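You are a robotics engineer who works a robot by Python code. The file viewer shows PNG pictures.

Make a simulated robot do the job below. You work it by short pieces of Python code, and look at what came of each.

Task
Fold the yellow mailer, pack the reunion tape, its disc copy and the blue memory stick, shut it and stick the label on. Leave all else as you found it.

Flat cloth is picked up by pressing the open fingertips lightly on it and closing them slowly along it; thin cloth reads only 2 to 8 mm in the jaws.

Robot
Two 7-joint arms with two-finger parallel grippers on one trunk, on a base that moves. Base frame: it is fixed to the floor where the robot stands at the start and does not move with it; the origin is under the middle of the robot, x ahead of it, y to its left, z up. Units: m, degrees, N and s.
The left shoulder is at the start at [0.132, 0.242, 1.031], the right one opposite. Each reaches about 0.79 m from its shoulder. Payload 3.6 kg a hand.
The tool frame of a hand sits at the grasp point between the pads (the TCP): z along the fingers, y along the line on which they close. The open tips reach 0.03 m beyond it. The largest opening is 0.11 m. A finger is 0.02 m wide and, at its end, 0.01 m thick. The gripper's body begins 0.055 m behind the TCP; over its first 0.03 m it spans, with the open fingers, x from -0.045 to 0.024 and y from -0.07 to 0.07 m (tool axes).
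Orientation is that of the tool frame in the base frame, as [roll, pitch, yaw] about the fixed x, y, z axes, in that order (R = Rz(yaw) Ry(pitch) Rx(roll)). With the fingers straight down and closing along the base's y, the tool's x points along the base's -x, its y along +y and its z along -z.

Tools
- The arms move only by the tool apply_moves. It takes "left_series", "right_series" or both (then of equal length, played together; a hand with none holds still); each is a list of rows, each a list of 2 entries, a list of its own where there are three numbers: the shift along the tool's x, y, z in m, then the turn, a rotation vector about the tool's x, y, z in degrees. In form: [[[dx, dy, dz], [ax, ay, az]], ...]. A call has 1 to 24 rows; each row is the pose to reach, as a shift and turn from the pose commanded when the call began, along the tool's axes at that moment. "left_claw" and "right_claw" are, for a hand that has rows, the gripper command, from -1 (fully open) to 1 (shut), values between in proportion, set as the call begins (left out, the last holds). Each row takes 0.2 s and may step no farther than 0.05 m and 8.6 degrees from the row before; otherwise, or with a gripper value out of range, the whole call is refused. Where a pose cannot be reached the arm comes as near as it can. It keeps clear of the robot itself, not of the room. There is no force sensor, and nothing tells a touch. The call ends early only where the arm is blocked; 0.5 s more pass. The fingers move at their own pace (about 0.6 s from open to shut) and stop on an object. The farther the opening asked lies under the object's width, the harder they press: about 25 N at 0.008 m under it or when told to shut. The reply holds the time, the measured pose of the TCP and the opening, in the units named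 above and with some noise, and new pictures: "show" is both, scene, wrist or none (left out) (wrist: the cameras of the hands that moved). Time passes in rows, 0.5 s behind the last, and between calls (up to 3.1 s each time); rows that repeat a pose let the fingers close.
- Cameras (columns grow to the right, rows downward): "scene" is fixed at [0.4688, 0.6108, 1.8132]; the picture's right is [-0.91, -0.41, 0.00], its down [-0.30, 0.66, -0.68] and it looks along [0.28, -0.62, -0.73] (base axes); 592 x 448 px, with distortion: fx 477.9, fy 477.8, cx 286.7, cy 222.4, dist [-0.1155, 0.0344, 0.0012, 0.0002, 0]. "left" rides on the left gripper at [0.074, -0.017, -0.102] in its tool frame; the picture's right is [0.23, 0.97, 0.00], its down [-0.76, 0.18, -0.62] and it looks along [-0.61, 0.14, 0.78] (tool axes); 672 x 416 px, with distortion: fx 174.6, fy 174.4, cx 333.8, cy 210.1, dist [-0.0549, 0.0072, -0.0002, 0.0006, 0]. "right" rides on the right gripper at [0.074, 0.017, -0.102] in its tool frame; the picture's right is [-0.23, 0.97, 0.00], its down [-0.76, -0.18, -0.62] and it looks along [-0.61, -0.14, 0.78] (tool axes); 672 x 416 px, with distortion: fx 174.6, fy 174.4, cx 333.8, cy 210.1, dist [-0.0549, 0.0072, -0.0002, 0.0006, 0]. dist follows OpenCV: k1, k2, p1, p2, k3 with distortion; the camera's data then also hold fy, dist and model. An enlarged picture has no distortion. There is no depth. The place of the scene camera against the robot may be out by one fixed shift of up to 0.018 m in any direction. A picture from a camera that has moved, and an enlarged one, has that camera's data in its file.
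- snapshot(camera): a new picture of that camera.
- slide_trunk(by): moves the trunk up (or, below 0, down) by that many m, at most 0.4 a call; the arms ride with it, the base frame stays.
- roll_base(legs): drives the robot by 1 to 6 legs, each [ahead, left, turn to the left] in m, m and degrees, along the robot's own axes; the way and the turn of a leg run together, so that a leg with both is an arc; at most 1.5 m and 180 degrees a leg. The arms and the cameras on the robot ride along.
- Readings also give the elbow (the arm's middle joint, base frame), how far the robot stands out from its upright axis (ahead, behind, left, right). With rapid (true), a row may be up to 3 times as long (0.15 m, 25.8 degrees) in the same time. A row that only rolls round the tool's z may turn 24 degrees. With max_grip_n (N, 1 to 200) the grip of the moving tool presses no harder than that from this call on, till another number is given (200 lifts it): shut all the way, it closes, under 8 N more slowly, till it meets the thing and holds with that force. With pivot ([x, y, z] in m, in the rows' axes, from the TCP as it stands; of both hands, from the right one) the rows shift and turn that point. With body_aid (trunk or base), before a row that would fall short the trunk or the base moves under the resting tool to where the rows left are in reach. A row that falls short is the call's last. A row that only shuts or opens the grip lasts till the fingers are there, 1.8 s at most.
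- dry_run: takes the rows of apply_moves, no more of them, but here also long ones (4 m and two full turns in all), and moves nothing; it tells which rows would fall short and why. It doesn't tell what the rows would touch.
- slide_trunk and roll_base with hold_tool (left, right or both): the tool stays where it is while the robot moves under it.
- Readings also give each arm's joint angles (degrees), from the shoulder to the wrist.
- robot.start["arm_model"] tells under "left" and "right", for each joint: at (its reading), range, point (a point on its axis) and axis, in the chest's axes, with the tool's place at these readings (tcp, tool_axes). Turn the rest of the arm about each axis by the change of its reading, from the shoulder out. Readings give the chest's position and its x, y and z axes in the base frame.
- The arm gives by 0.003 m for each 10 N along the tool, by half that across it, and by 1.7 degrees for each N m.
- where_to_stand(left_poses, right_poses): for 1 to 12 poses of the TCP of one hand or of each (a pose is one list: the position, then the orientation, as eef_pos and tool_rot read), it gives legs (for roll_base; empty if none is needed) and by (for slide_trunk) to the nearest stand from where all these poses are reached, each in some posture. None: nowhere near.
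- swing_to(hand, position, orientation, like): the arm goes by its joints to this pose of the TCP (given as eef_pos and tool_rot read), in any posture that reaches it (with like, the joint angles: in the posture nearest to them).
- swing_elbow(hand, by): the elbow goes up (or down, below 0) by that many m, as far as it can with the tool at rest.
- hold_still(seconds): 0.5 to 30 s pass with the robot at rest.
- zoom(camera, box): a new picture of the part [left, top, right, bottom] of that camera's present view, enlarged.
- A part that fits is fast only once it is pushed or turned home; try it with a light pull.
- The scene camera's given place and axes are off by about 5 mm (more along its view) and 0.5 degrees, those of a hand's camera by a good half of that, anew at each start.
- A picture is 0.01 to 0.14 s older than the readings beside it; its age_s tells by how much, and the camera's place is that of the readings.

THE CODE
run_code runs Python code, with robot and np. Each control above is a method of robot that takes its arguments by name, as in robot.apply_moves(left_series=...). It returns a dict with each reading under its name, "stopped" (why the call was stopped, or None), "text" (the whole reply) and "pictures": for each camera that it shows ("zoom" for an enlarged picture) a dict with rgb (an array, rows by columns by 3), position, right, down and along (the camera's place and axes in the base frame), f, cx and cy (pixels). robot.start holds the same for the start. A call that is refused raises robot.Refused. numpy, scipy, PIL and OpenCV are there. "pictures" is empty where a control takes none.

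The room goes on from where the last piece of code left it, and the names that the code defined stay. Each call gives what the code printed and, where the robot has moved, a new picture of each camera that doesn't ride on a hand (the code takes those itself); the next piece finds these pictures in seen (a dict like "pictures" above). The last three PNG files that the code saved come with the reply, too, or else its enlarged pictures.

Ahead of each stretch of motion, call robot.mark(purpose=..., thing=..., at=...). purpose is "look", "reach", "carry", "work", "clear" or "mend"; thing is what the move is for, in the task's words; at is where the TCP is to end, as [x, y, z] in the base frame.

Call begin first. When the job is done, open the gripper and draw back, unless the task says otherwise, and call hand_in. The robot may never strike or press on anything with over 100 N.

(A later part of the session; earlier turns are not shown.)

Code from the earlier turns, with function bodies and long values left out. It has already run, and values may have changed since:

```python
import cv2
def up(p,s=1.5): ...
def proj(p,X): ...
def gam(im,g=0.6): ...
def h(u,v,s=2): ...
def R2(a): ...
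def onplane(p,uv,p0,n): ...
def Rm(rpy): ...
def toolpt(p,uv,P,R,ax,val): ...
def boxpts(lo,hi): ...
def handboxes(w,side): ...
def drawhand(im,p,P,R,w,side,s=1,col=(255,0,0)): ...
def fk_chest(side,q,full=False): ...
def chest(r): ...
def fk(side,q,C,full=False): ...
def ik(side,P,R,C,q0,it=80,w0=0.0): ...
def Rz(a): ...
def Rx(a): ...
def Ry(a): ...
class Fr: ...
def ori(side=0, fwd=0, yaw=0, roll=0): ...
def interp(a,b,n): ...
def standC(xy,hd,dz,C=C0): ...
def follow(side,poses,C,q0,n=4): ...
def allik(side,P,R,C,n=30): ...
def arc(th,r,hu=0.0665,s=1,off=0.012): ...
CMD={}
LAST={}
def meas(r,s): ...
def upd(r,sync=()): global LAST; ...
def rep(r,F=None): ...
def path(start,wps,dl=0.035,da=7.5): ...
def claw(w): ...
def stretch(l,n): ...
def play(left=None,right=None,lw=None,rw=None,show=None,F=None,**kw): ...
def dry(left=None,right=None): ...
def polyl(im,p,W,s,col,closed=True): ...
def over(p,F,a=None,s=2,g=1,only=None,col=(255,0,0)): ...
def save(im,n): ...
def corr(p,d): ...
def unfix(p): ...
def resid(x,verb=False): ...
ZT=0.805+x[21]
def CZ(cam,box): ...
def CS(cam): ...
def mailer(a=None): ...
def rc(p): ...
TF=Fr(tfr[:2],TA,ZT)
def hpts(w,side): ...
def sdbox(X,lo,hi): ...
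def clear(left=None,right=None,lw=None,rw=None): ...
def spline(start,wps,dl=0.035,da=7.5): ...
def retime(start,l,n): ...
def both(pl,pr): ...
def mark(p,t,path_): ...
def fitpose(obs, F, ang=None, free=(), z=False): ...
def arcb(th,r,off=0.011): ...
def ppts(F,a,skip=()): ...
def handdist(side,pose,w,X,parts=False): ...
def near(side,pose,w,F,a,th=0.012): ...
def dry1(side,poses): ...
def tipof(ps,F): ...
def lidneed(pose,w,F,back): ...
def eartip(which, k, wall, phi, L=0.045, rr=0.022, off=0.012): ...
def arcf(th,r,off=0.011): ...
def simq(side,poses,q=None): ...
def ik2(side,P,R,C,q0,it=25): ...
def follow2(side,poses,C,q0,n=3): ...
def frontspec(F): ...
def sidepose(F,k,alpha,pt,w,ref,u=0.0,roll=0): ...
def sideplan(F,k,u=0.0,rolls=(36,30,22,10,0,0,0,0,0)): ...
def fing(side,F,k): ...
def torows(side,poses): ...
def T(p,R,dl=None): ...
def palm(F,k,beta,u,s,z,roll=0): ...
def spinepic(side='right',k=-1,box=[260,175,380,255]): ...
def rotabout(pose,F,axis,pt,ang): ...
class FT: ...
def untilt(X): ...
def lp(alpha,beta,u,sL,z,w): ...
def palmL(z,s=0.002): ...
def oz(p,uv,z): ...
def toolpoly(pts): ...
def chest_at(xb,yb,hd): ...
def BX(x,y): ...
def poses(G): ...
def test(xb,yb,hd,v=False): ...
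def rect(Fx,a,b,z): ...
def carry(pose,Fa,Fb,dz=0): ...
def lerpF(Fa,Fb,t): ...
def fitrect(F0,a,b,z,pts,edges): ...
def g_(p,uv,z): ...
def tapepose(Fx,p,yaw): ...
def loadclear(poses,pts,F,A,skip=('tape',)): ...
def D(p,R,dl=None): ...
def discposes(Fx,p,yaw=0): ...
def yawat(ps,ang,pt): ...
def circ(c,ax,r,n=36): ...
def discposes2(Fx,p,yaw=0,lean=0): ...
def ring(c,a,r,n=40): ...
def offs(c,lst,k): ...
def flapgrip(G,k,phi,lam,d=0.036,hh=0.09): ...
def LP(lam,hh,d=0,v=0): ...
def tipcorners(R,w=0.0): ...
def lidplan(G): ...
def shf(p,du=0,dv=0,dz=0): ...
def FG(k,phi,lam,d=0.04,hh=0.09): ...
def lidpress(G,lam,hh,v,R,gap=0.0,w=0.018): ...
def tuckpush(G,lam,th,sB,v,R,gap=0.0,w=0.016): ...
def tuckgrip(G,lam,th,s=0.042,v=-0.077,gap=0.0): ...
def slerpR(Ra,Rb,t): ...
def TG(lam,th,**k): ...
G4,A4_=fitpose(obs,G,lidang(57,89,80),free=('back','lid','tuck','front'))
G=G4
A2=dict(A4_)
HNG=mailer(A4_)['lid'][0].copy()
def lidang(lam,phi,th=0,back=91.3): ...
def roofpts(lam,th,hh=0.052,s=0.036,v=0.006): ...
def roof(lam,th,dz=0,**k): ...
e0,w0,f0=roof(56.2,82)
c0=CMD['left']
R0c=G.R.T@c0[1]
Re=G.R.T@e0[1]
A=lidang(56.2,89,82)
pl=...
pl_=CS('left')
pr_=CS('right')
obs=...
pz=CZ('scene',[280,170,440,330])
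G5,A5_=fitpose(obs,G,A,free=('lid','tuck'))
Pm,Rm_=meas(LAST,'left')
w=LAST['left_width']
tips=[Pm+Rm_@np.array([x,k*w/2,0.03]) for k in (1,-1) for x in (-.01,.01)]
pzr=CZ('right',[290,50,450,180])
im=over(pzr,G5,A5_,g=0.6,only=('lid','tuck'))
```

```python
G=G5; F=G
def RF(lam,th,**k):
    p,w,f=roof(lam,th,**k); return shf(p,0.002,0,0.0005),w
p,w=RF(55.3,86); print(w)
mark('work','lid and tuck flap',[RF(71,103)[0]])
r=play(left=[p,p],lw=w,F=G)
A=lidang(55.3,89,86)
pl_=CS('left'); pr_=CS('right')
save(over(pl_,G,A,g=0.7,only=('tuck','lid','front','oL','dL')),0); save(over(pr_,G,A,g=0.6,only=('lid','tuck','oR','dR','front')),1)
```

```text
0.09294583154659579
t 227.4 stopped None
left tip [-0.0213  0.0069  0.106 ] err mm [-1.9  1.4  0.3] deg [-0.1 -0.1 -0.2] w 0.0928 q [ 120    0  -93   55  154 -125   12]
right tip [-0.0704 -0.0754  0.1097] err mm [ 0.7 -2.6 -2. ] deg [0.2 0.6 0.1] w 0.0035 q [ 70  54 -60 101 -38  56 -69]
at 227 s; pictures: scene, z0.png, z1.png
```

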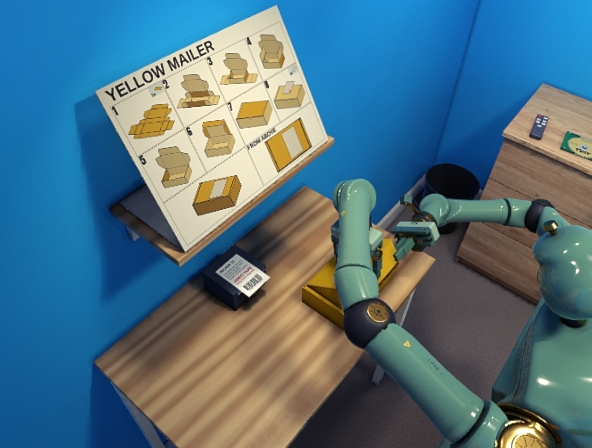

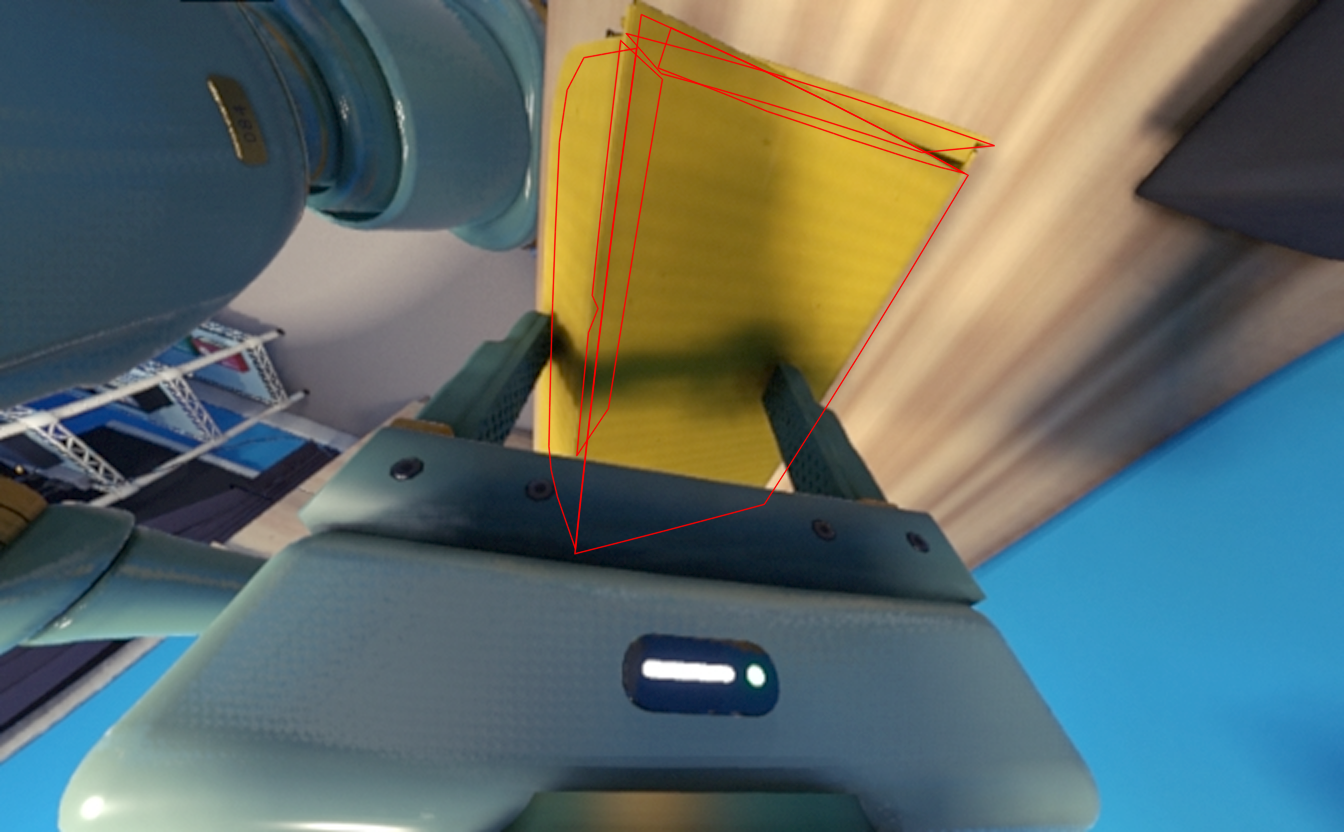

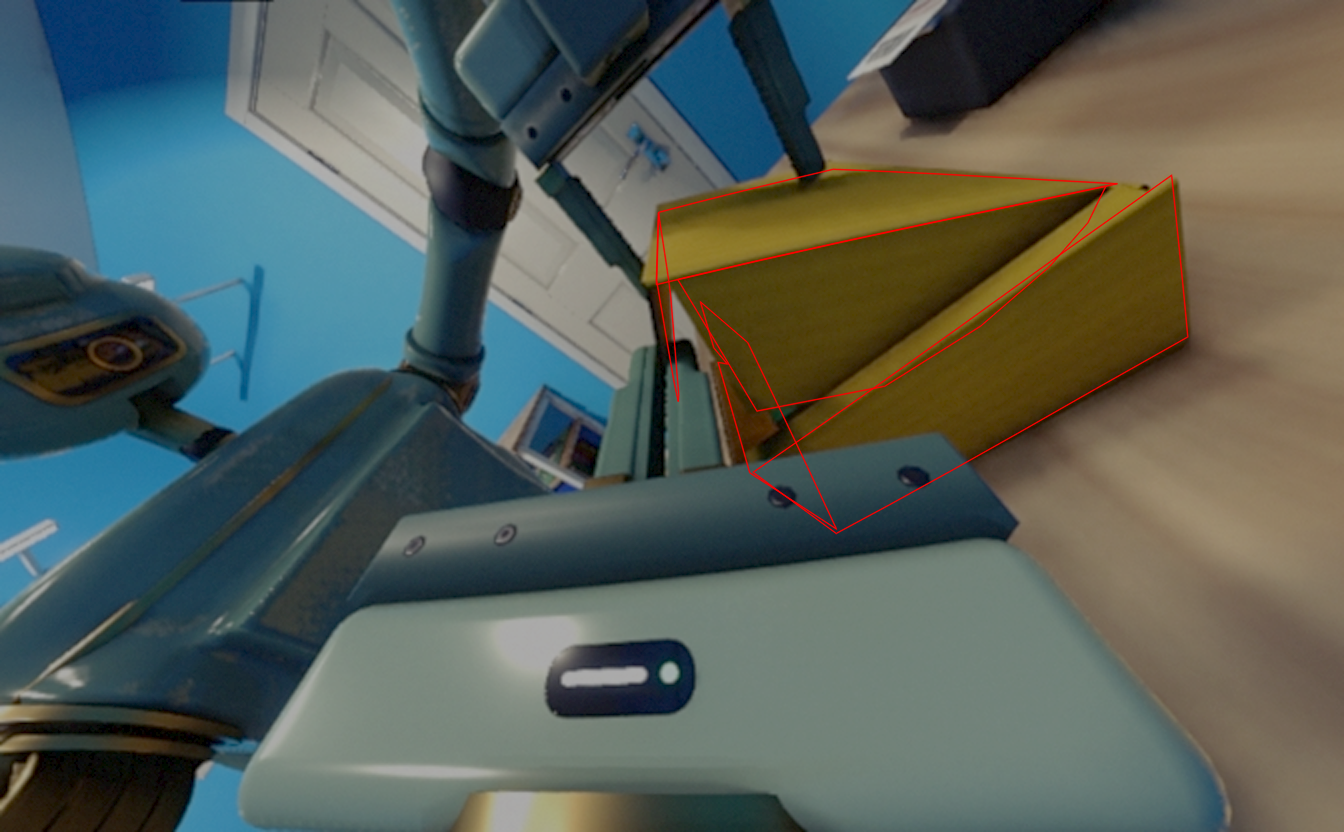

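```python
c0=CMD['right']; ax=c0[1][:,2]; nn=G.R@np.array([np.cos(np.radians(146)),0,np.sin(np.radians(146))])
pr=[(c0[0]+0.0007*nn,c0[1]),(c0[0]+0.001*nn-0.006*ax,c0[1]),(c0[0]+0.001*nn-0.02*ax,c0[1]),(c0[0]+0.001*nn-0.04*ax,c0[1]),(c0[0]+0.001*nn-0.058*ax,c0[1])]
mark('clear','lid tuck flap',pr)
r=play(right=pr,rw=0.0085,F=G,max_grip_n=200)
pl_=CS('left'); pr_=CS('right'); pz=CZ('scene',[280,170,440,330])
save(over(pl_,G,A,g=0.7,only=('tuck','lid','front','oL','dL')),0); save(over(pr_,G,A,g=0.6,only=('lid','tuck','oR','dR','front')),1); save(over(pz,G,A,only=('dL','lid','tuck','front','oL')),2)
```

```text
t 229.3 stopped None
left tip [-0.0212  0.0073  0.1052] err mm [-1.6  1.8 -0.5] deg [-0.2  0.  -0.2] w 0.0934 q [ 120    0  -93   55  155 -125   12]
right tip [-0.0747 -0.1335  0.1126] err mm [-0.4 -2.5  0.3] deg [0.3 0.2 0.1] w 0.0094 q [ 67  60 -57  98 -37  66 -75]
at 229 s; pictures: scene, z0.png, z1.png, z2.png
```

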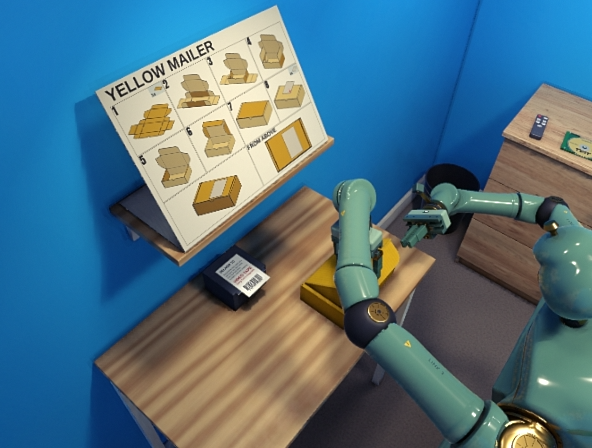

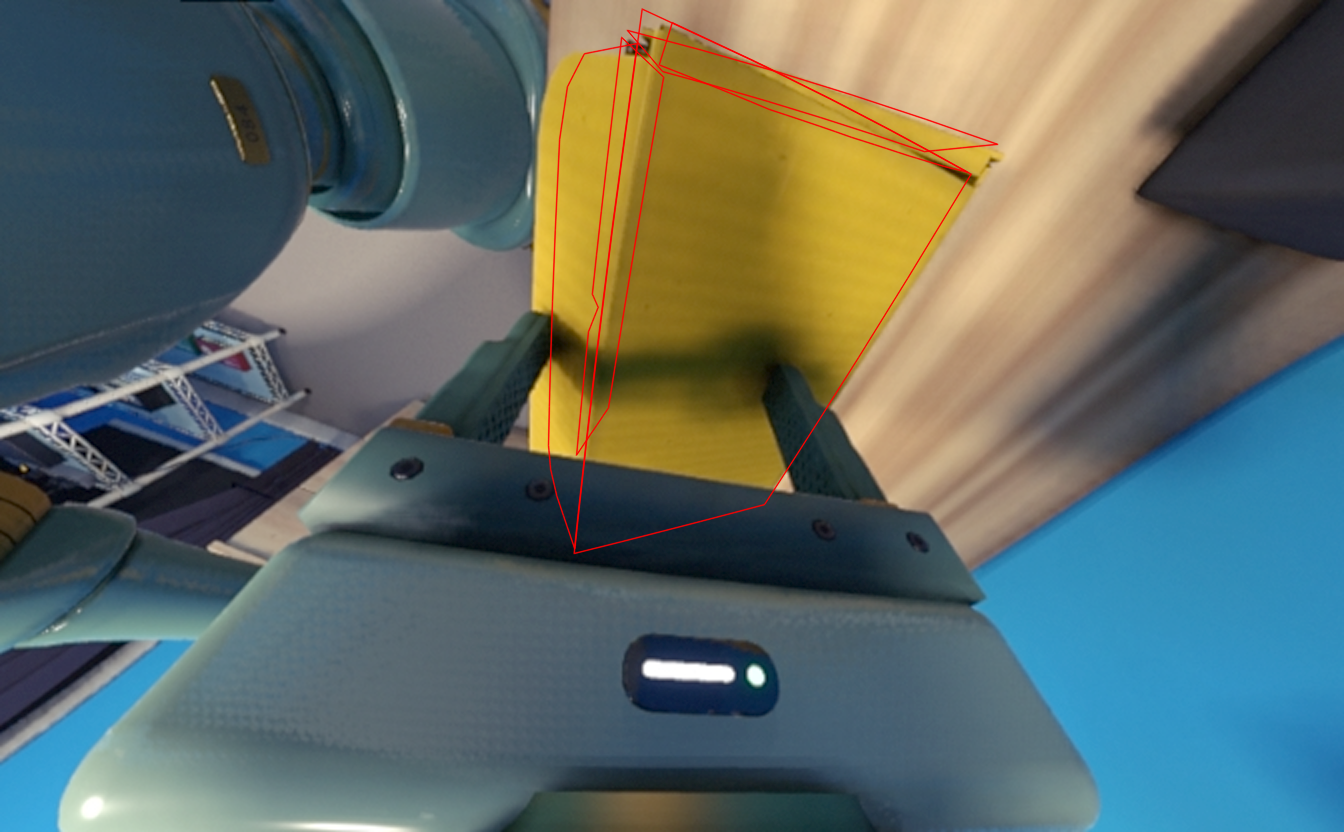

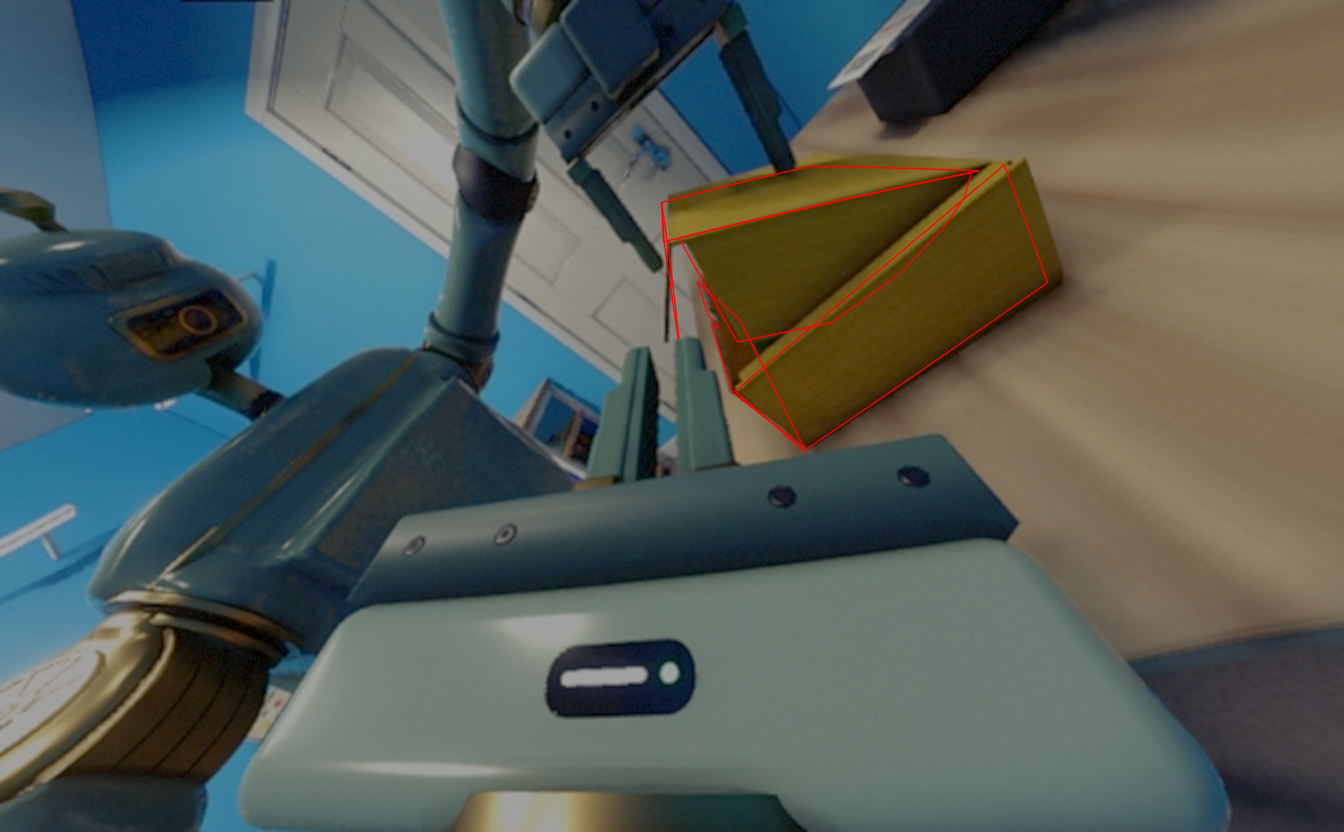

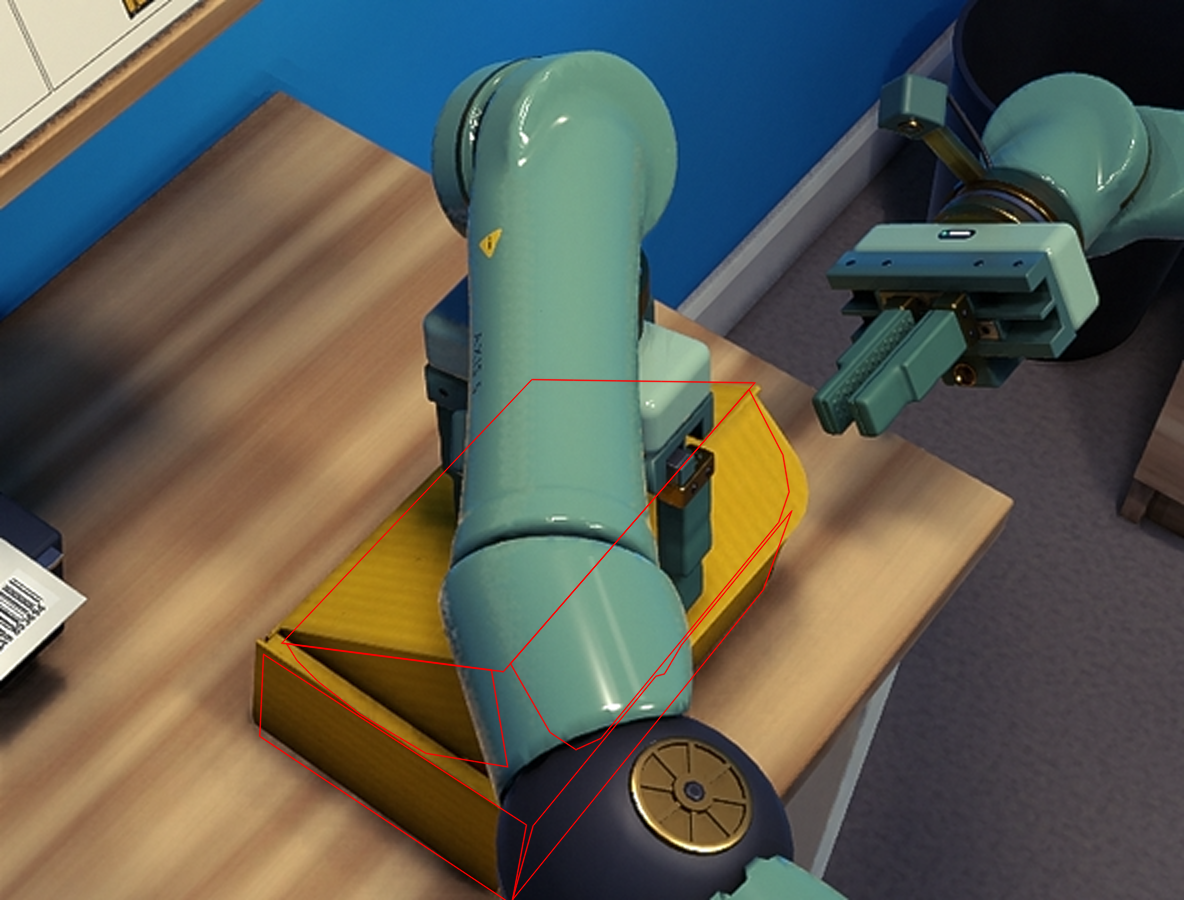

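```python
obs=[(pl_,h(663,27),('lid',2)),(pl_,h(975,182),('lid',3)),(pl_,h(629,44),('front',5)),(pl_,h(538,140),('tuck',4)),
 (pr_,h(985,167),('lid',0)),(pr_,h(668,240),('lid',1)),(pr_,h(667,198),('lid',2)),(pr_,h(805,449),('front',0)),(pr_,h(1062,277),('oR',0)),(pr_,h(666,340),('tuck',2)),
 (pz,h(279,630),('lid',3)),(pz,h(757,388),('lid',1)),(pz,h(253,720),('back',3))]
print(mailer(A)['oR'].round(3))
obs[8]=(pr_,h(1062,277),('oR',int(np.argmin(np.linalg.norm(mailer(A)['oR']-[0.068,-0.112,0],axis=1)))))
G6,A6_=fitpose(obs,G,A,free=('lid','tuck','back'))
Pm,Rm_=meas(LAST,'left'); w=LAST['left_width']
def contacts(G,A):
    Pm,Rm_=meas(LAST,'left'); w=LAST['left_width']; Mm=mailer(A); Hh=Mm['lid'][0]*[1,0,1]; Cc=Mm['lid'][1]*[1,0,1]
    t1=(Cc-Hh)/np.linalg.norm(Cc-Hh); t2=Mm['tuck'][3]*[1,0,1]-Cc; t2/=np.linalg.norm(t2)
    tp=sorted([G.b(Pm+Rm_@np.array([0,k*w/2,0.03])) for k in (1,-1)],key=lambda x:x[0])
    n=lambda t:np.array([t[2],0,-t[0]])
    print('hh %.4f gap %.4f | s %.4f gap %.4f | lam %.1f th %.1f'%((tp[1]-Hh)@t1,(tp[1]-Hh)@n(t1)-0.0018,(tp[0]-Cc)@t2,(tp[0]-Cc)@n(t2)-0.0018,A['lid']+A['back']-90,A['tuck']),Hh.round(4),'v',tp[0][1].round(4))
contacts(G6,A6_)
save(over(pl_,G6,A6_,g=0.7,only=('tuck','lid','front','oL','dL')),0); save(over(pr_,G6,A6_,g=0.6,only=('lid','tuck','oR','dR','front')),1)
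```

```text
[[-0.07  -0.11   0.002]
 [-0.07  -0.11   0.066]
 [ 0.069 -0.11   0.066]
 [ 0.069 -0.11   0.002]]
shift [ 0.0043 -0.0021  0.    ] yaw -14.59 {'lid': np.float64(53.7), 'tuck': np.float64(75.3), 'back': np.float64(92.3)} res [-0.4 -0.3  0.5  1.9  2.6  0.1  1.  -0.9  1.1  0.2 -0.6  1.3 -1.6  1.4  1.4 -1.9 -1.3  1.4 -0.9  0.4 -0.8  1.1 -1.2 -2.7  2.1  1.1]
hh 0.0545 gap -0.0011 | s 0.0368 gap -0.0035 | lam 56.0 th 75.3 [ 0.065  -0.      0.0653] v 0.0084
at 229 s; pictures: z0.png, z1.png
```

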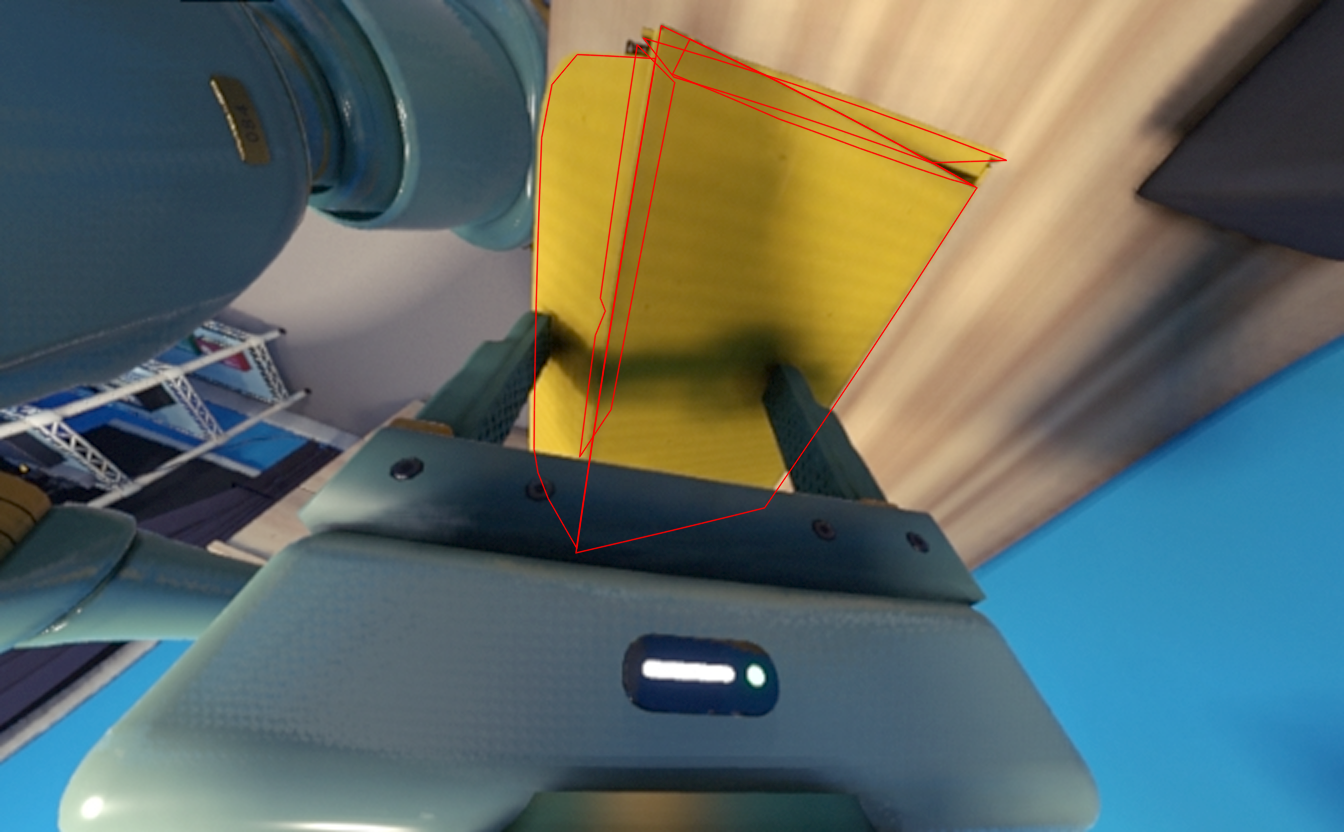

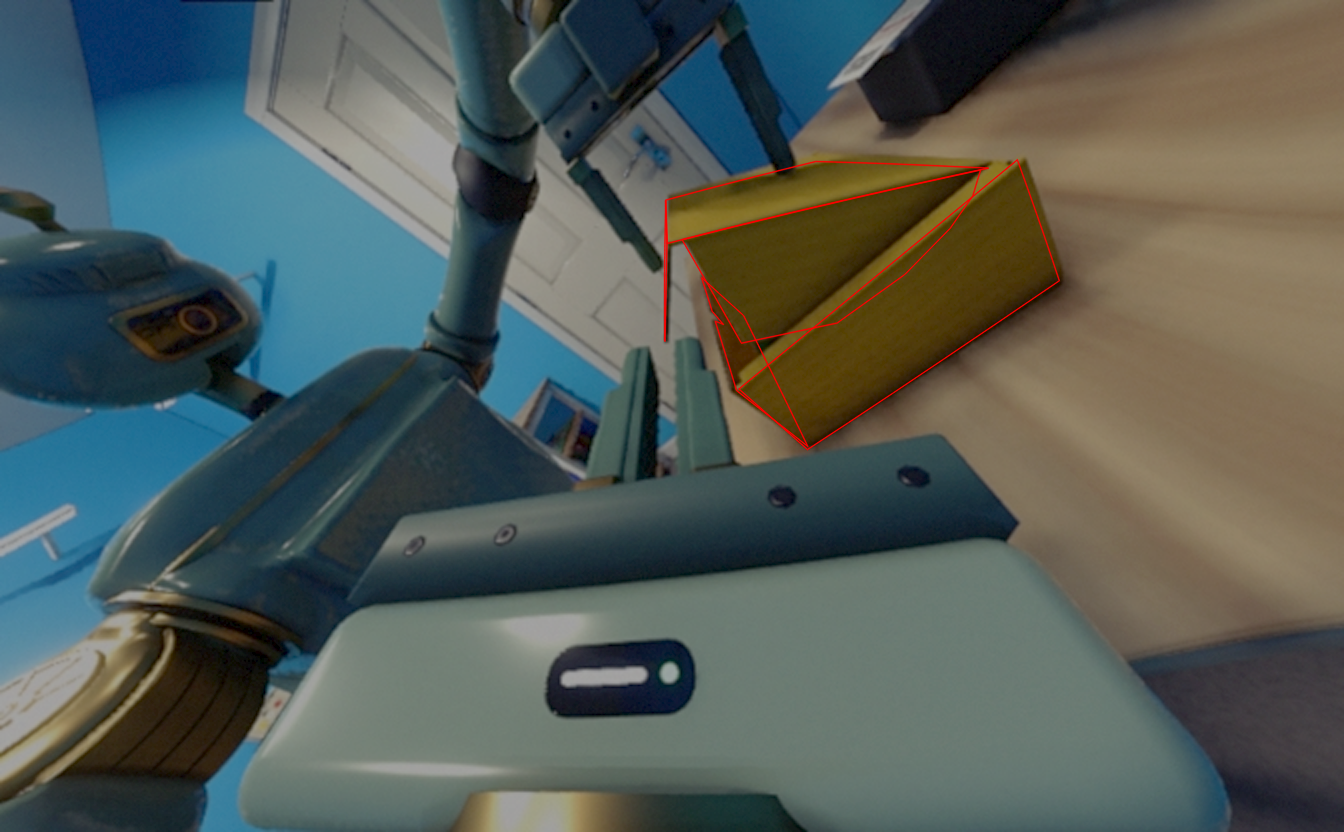

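```python
G=G6; F=G; A2=dict(A6_); HNG=mailer(A6_)['lid'][0]*[1,0,1]
def lidang(lam,phi,th=0,back=92.3):
    a=dict(A2); a.update(back=back,lid=lam+90-back,dR=phi,dL=phi,tuck=th); return a
CT=dict(hh=0.0545,s=0.0368,v=0.0084,gl=0.0007,gt=-0.0017)
def roofpts(lam,th,**k):
    c=dict(CT); c.update(k); a=np.radians(lam+th); t=np.array([-np.sin(a),0,np.cos(a)]); n=np.array([np.cos(a),0,np.sin(a)])
    return LP(lam,c['hh'],-c['gl'],c['v']),LP(lam,0.1327,0,c['v'])+c['s']*t+c['gt']*n
p0,w0,f0=roof(56,75.3); Pm,Rm_=meas(LAST,'left'); print(w0,f0,G.b(p0[0])-G.b(Pm))
OFF=CMD['left'][0]-Pm
def RF(lam,th,**k):
    p,w,f=roof(lam,th,**k); return (p[0]+OFF,p[1]),w
for l,th in ((56.3,87),(56.7,99),(57.3,110)):
    p,w=RF(l,th); print(l,th,round(w,4),tipof(p,G).round(4))
mark('work','lid tuck flap',[RF(71,104)[0]])
for l,th in ((56.3,87),(56.7,99),(57.3,110)):
    p,w=RF(l,th); r=play(left=[p],lw=w,F=G)
A=lidang(57.3,89,110)
pl_=CS('left'); pr_=CS('right'); pz=CZ('scene',[280,170,440,330])
save(over(pl_,G,A,g=0.7,only=('tuck','lid','front','oL','dL')),0); save(over(pr_,G,A,g=0.6,only=('lid','tuck','oR','dR','front')),1); save(over(pz,G,A,only=('dL','lid','tuck','front','oL')),2)
```

```text
0.09341642978427198 -10.849240827404978 [ 0.     -0.0008 -0.    ]
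56.3 87 0.0869 [-0.0209  0.007   0.1028]
56.7 99 0.0798 [-0.0178  0.007   0.1004]
57.3 110 0.0728 [-0.0147  0.007   0.0985]
t 230.0 stopped None
left tip [-0.0225  0.0076  0.1036] err mm [-1.3  1.   0.8] deg [-0.2  0.1 -0.2] w 0.0875 q [ 120    1  -92   58  150 -123   10]
right tip [-0.0758 -0.1331  0.1103] err mm [ 0.4 -3.1 -1.9] deg [0.2 0.2 0. ] w 0.0094 q [ 67  60 -57  98 -37  67 -75]
t 230.8 stopped None
left tip [-0.0197  0.0099  0.1017] err mm [-1.2  3.3  1.3] deg [-0.  -0.1 -0.2] w 0.0799 q [ 121    2  -94   61  148 -119   10]
right tip [-0.0759 -0.1328  0.1105] err mm [ 0.4 -2.8 -1.7] deg [0.2 0.2 0.1] w 0.0094 q [ 67  60 -57  98 -37  67 -75]
t 231.6 stopped None
left tip [-0.0168  0.0079  0.0986] err mm [-1.7  1.5  0.1] deg [-0.4  0.2 -0.1] w 0.0729 q [ 121    3  -93   62  146 -117    9]
right tip [-0.0759 -0.1332  0.1104] err mm [ 0.2 -3.1 -1.8] deg [0.2 0.2 0. ] w 0.0094 q [ 67  60 -57  98 -37  67 -75]
at 232 s; pictures: scene, z0.png, z1.png, z2.png
```

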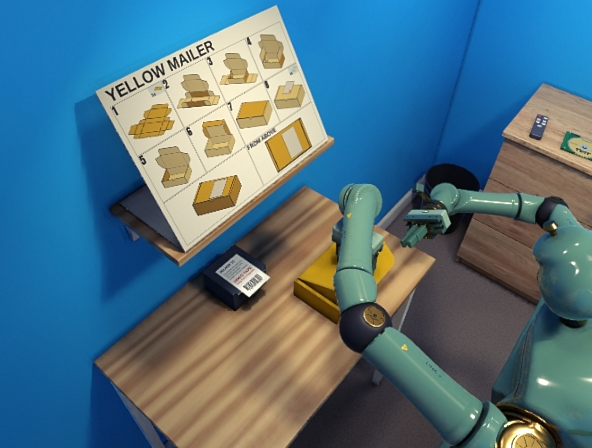

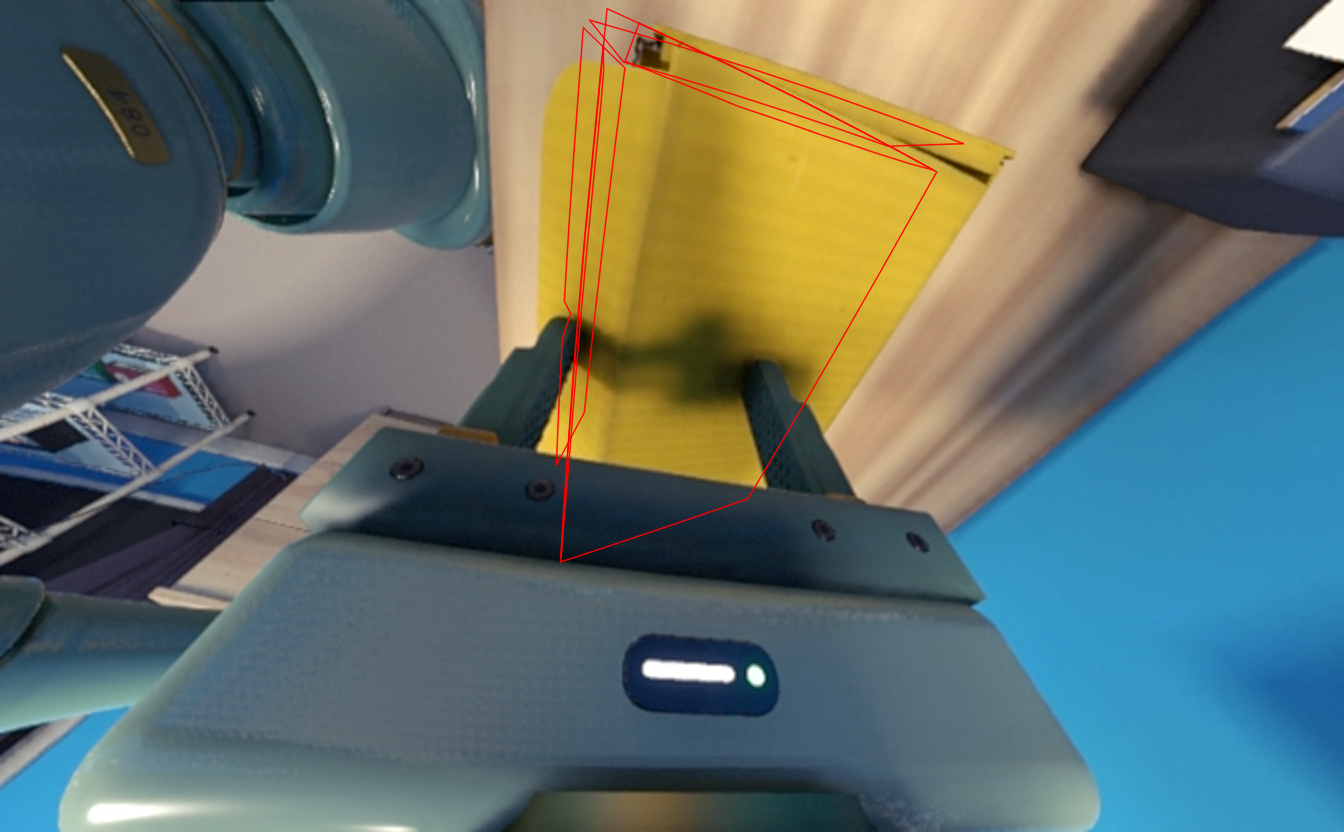

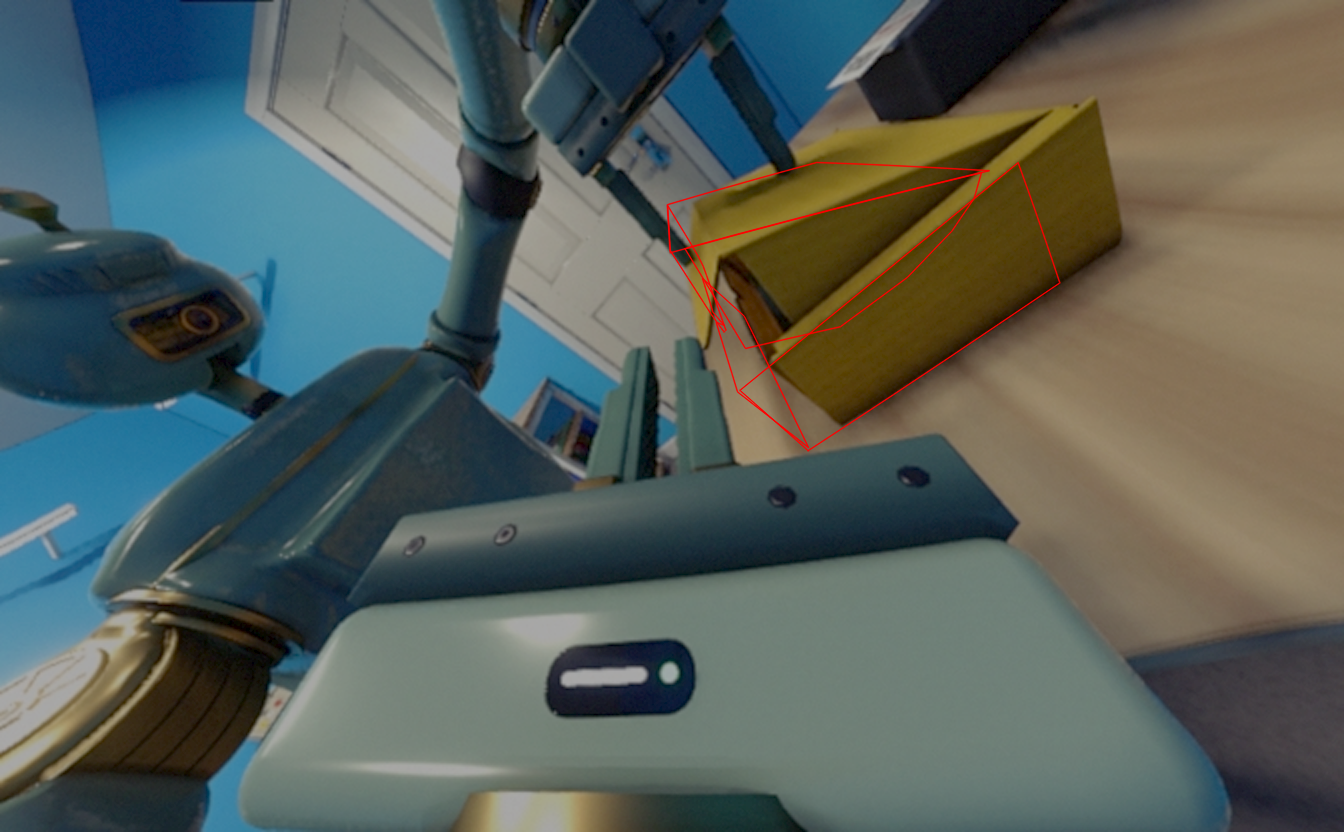

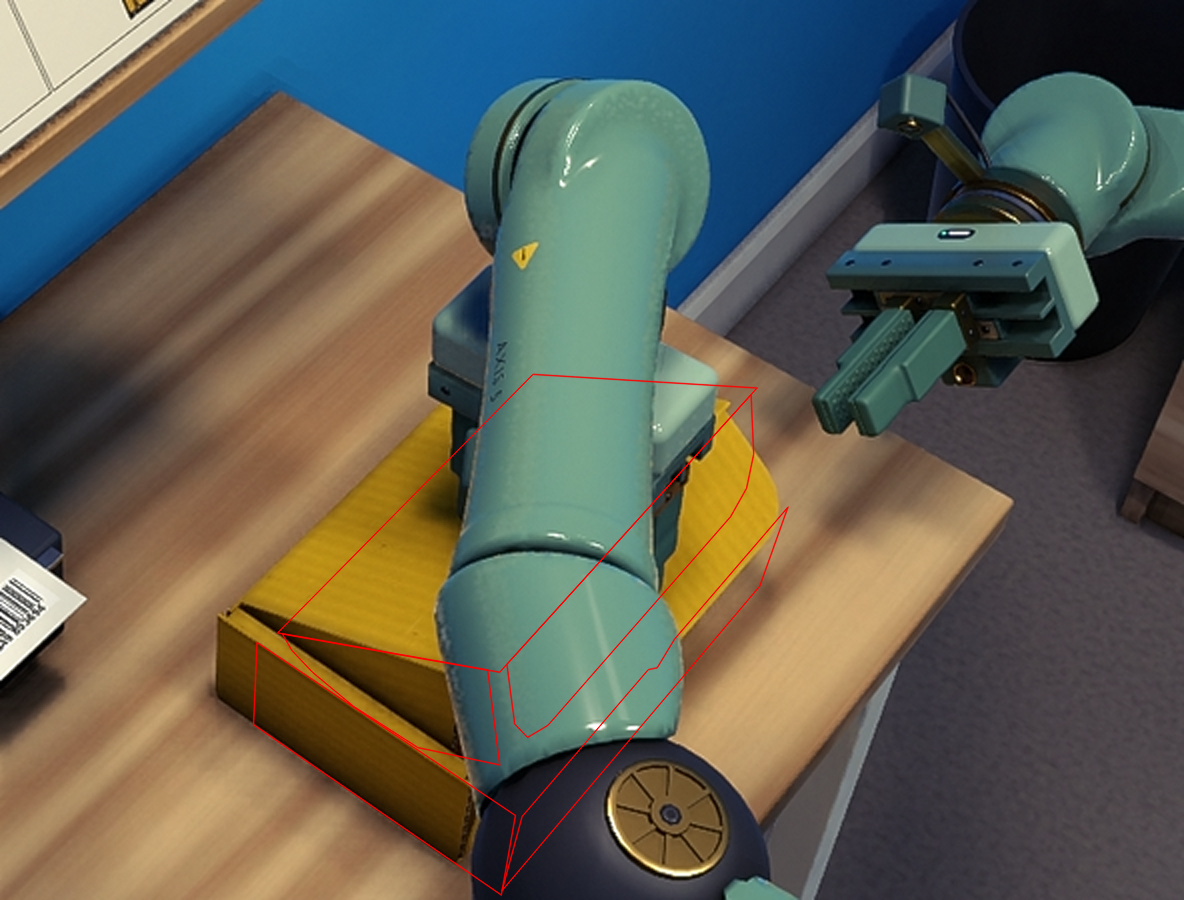

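```python
iO=int(np.argmin(np.linalg.norm(mailer(A)['oR']-[0.068,-0.112,0],axis=1)))
obs=[(pl_,h(668,40),('lid',2)),(pl_,h(987,184),('lid',3)),(pl_,h(640,42),('front',5)),(pl_,h(542,140),('tuck',4)),
 (pr_,h(1053,108),('lid',0)),(pr_,h(720,260),('lid',1)),(pr_,h(694,203),('lid',2)),(pr_,h(843,424),('front',0)),(pr_,h(1122,240),('oR',iO)),(pr_,h(707,347),('tuck',2)),
 (pz,h(240,604),('lid',3)),(pz,h(728,402),('lid',1)),(pz,h(217,696),('back',3))]
G7,A7_=fitpose(obs,Fr(G.w(np.array([0.022,0,0]))[:2],G.a,ZT),lidang(65,89,60),free=('lid','tuck','back'))
contacts(G7,A7_); print(TF.b(G7.o))
save(over(pl_,G7,A7_,g=0.7,only=('tuck','lid','front','oL','dL')),0); save(over(pr_,G7,A7_,g=0.6,only=('lid','tuck','oR','dR','front')),1)
pzr=CZ('right',[290,50,450,190]); save(gam(up(pzr,2),0.6),2)
```

```text
shift [0.0014 0.0005 0.    ] yaw -14.25 {'lid': np.float64(63.7), 'tuck': np.float64(63.8), 'back': np.float64(92.3)} res [ 2.6  2.2  0.5  1.3  2.8  1.1  0.5  0.9 -1.   3.2  0.6 -1.8 -2.4  3.7 -0.1 -0.  -1.9  0.6 -0.7  1.4 -1.9  1.4 -2.5 -1.6  0.4  0.6]
hh 0.0753 gap -0.0018 | s 0.0270 gap -0.0025 | lam 66.1 th 63.8 [ 0.065  -0.      0.0653] v 0.0079
[0.1589 0.2358 0.    ]
at 232 s; pictures: z0.png, z1.png, z2.png
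```

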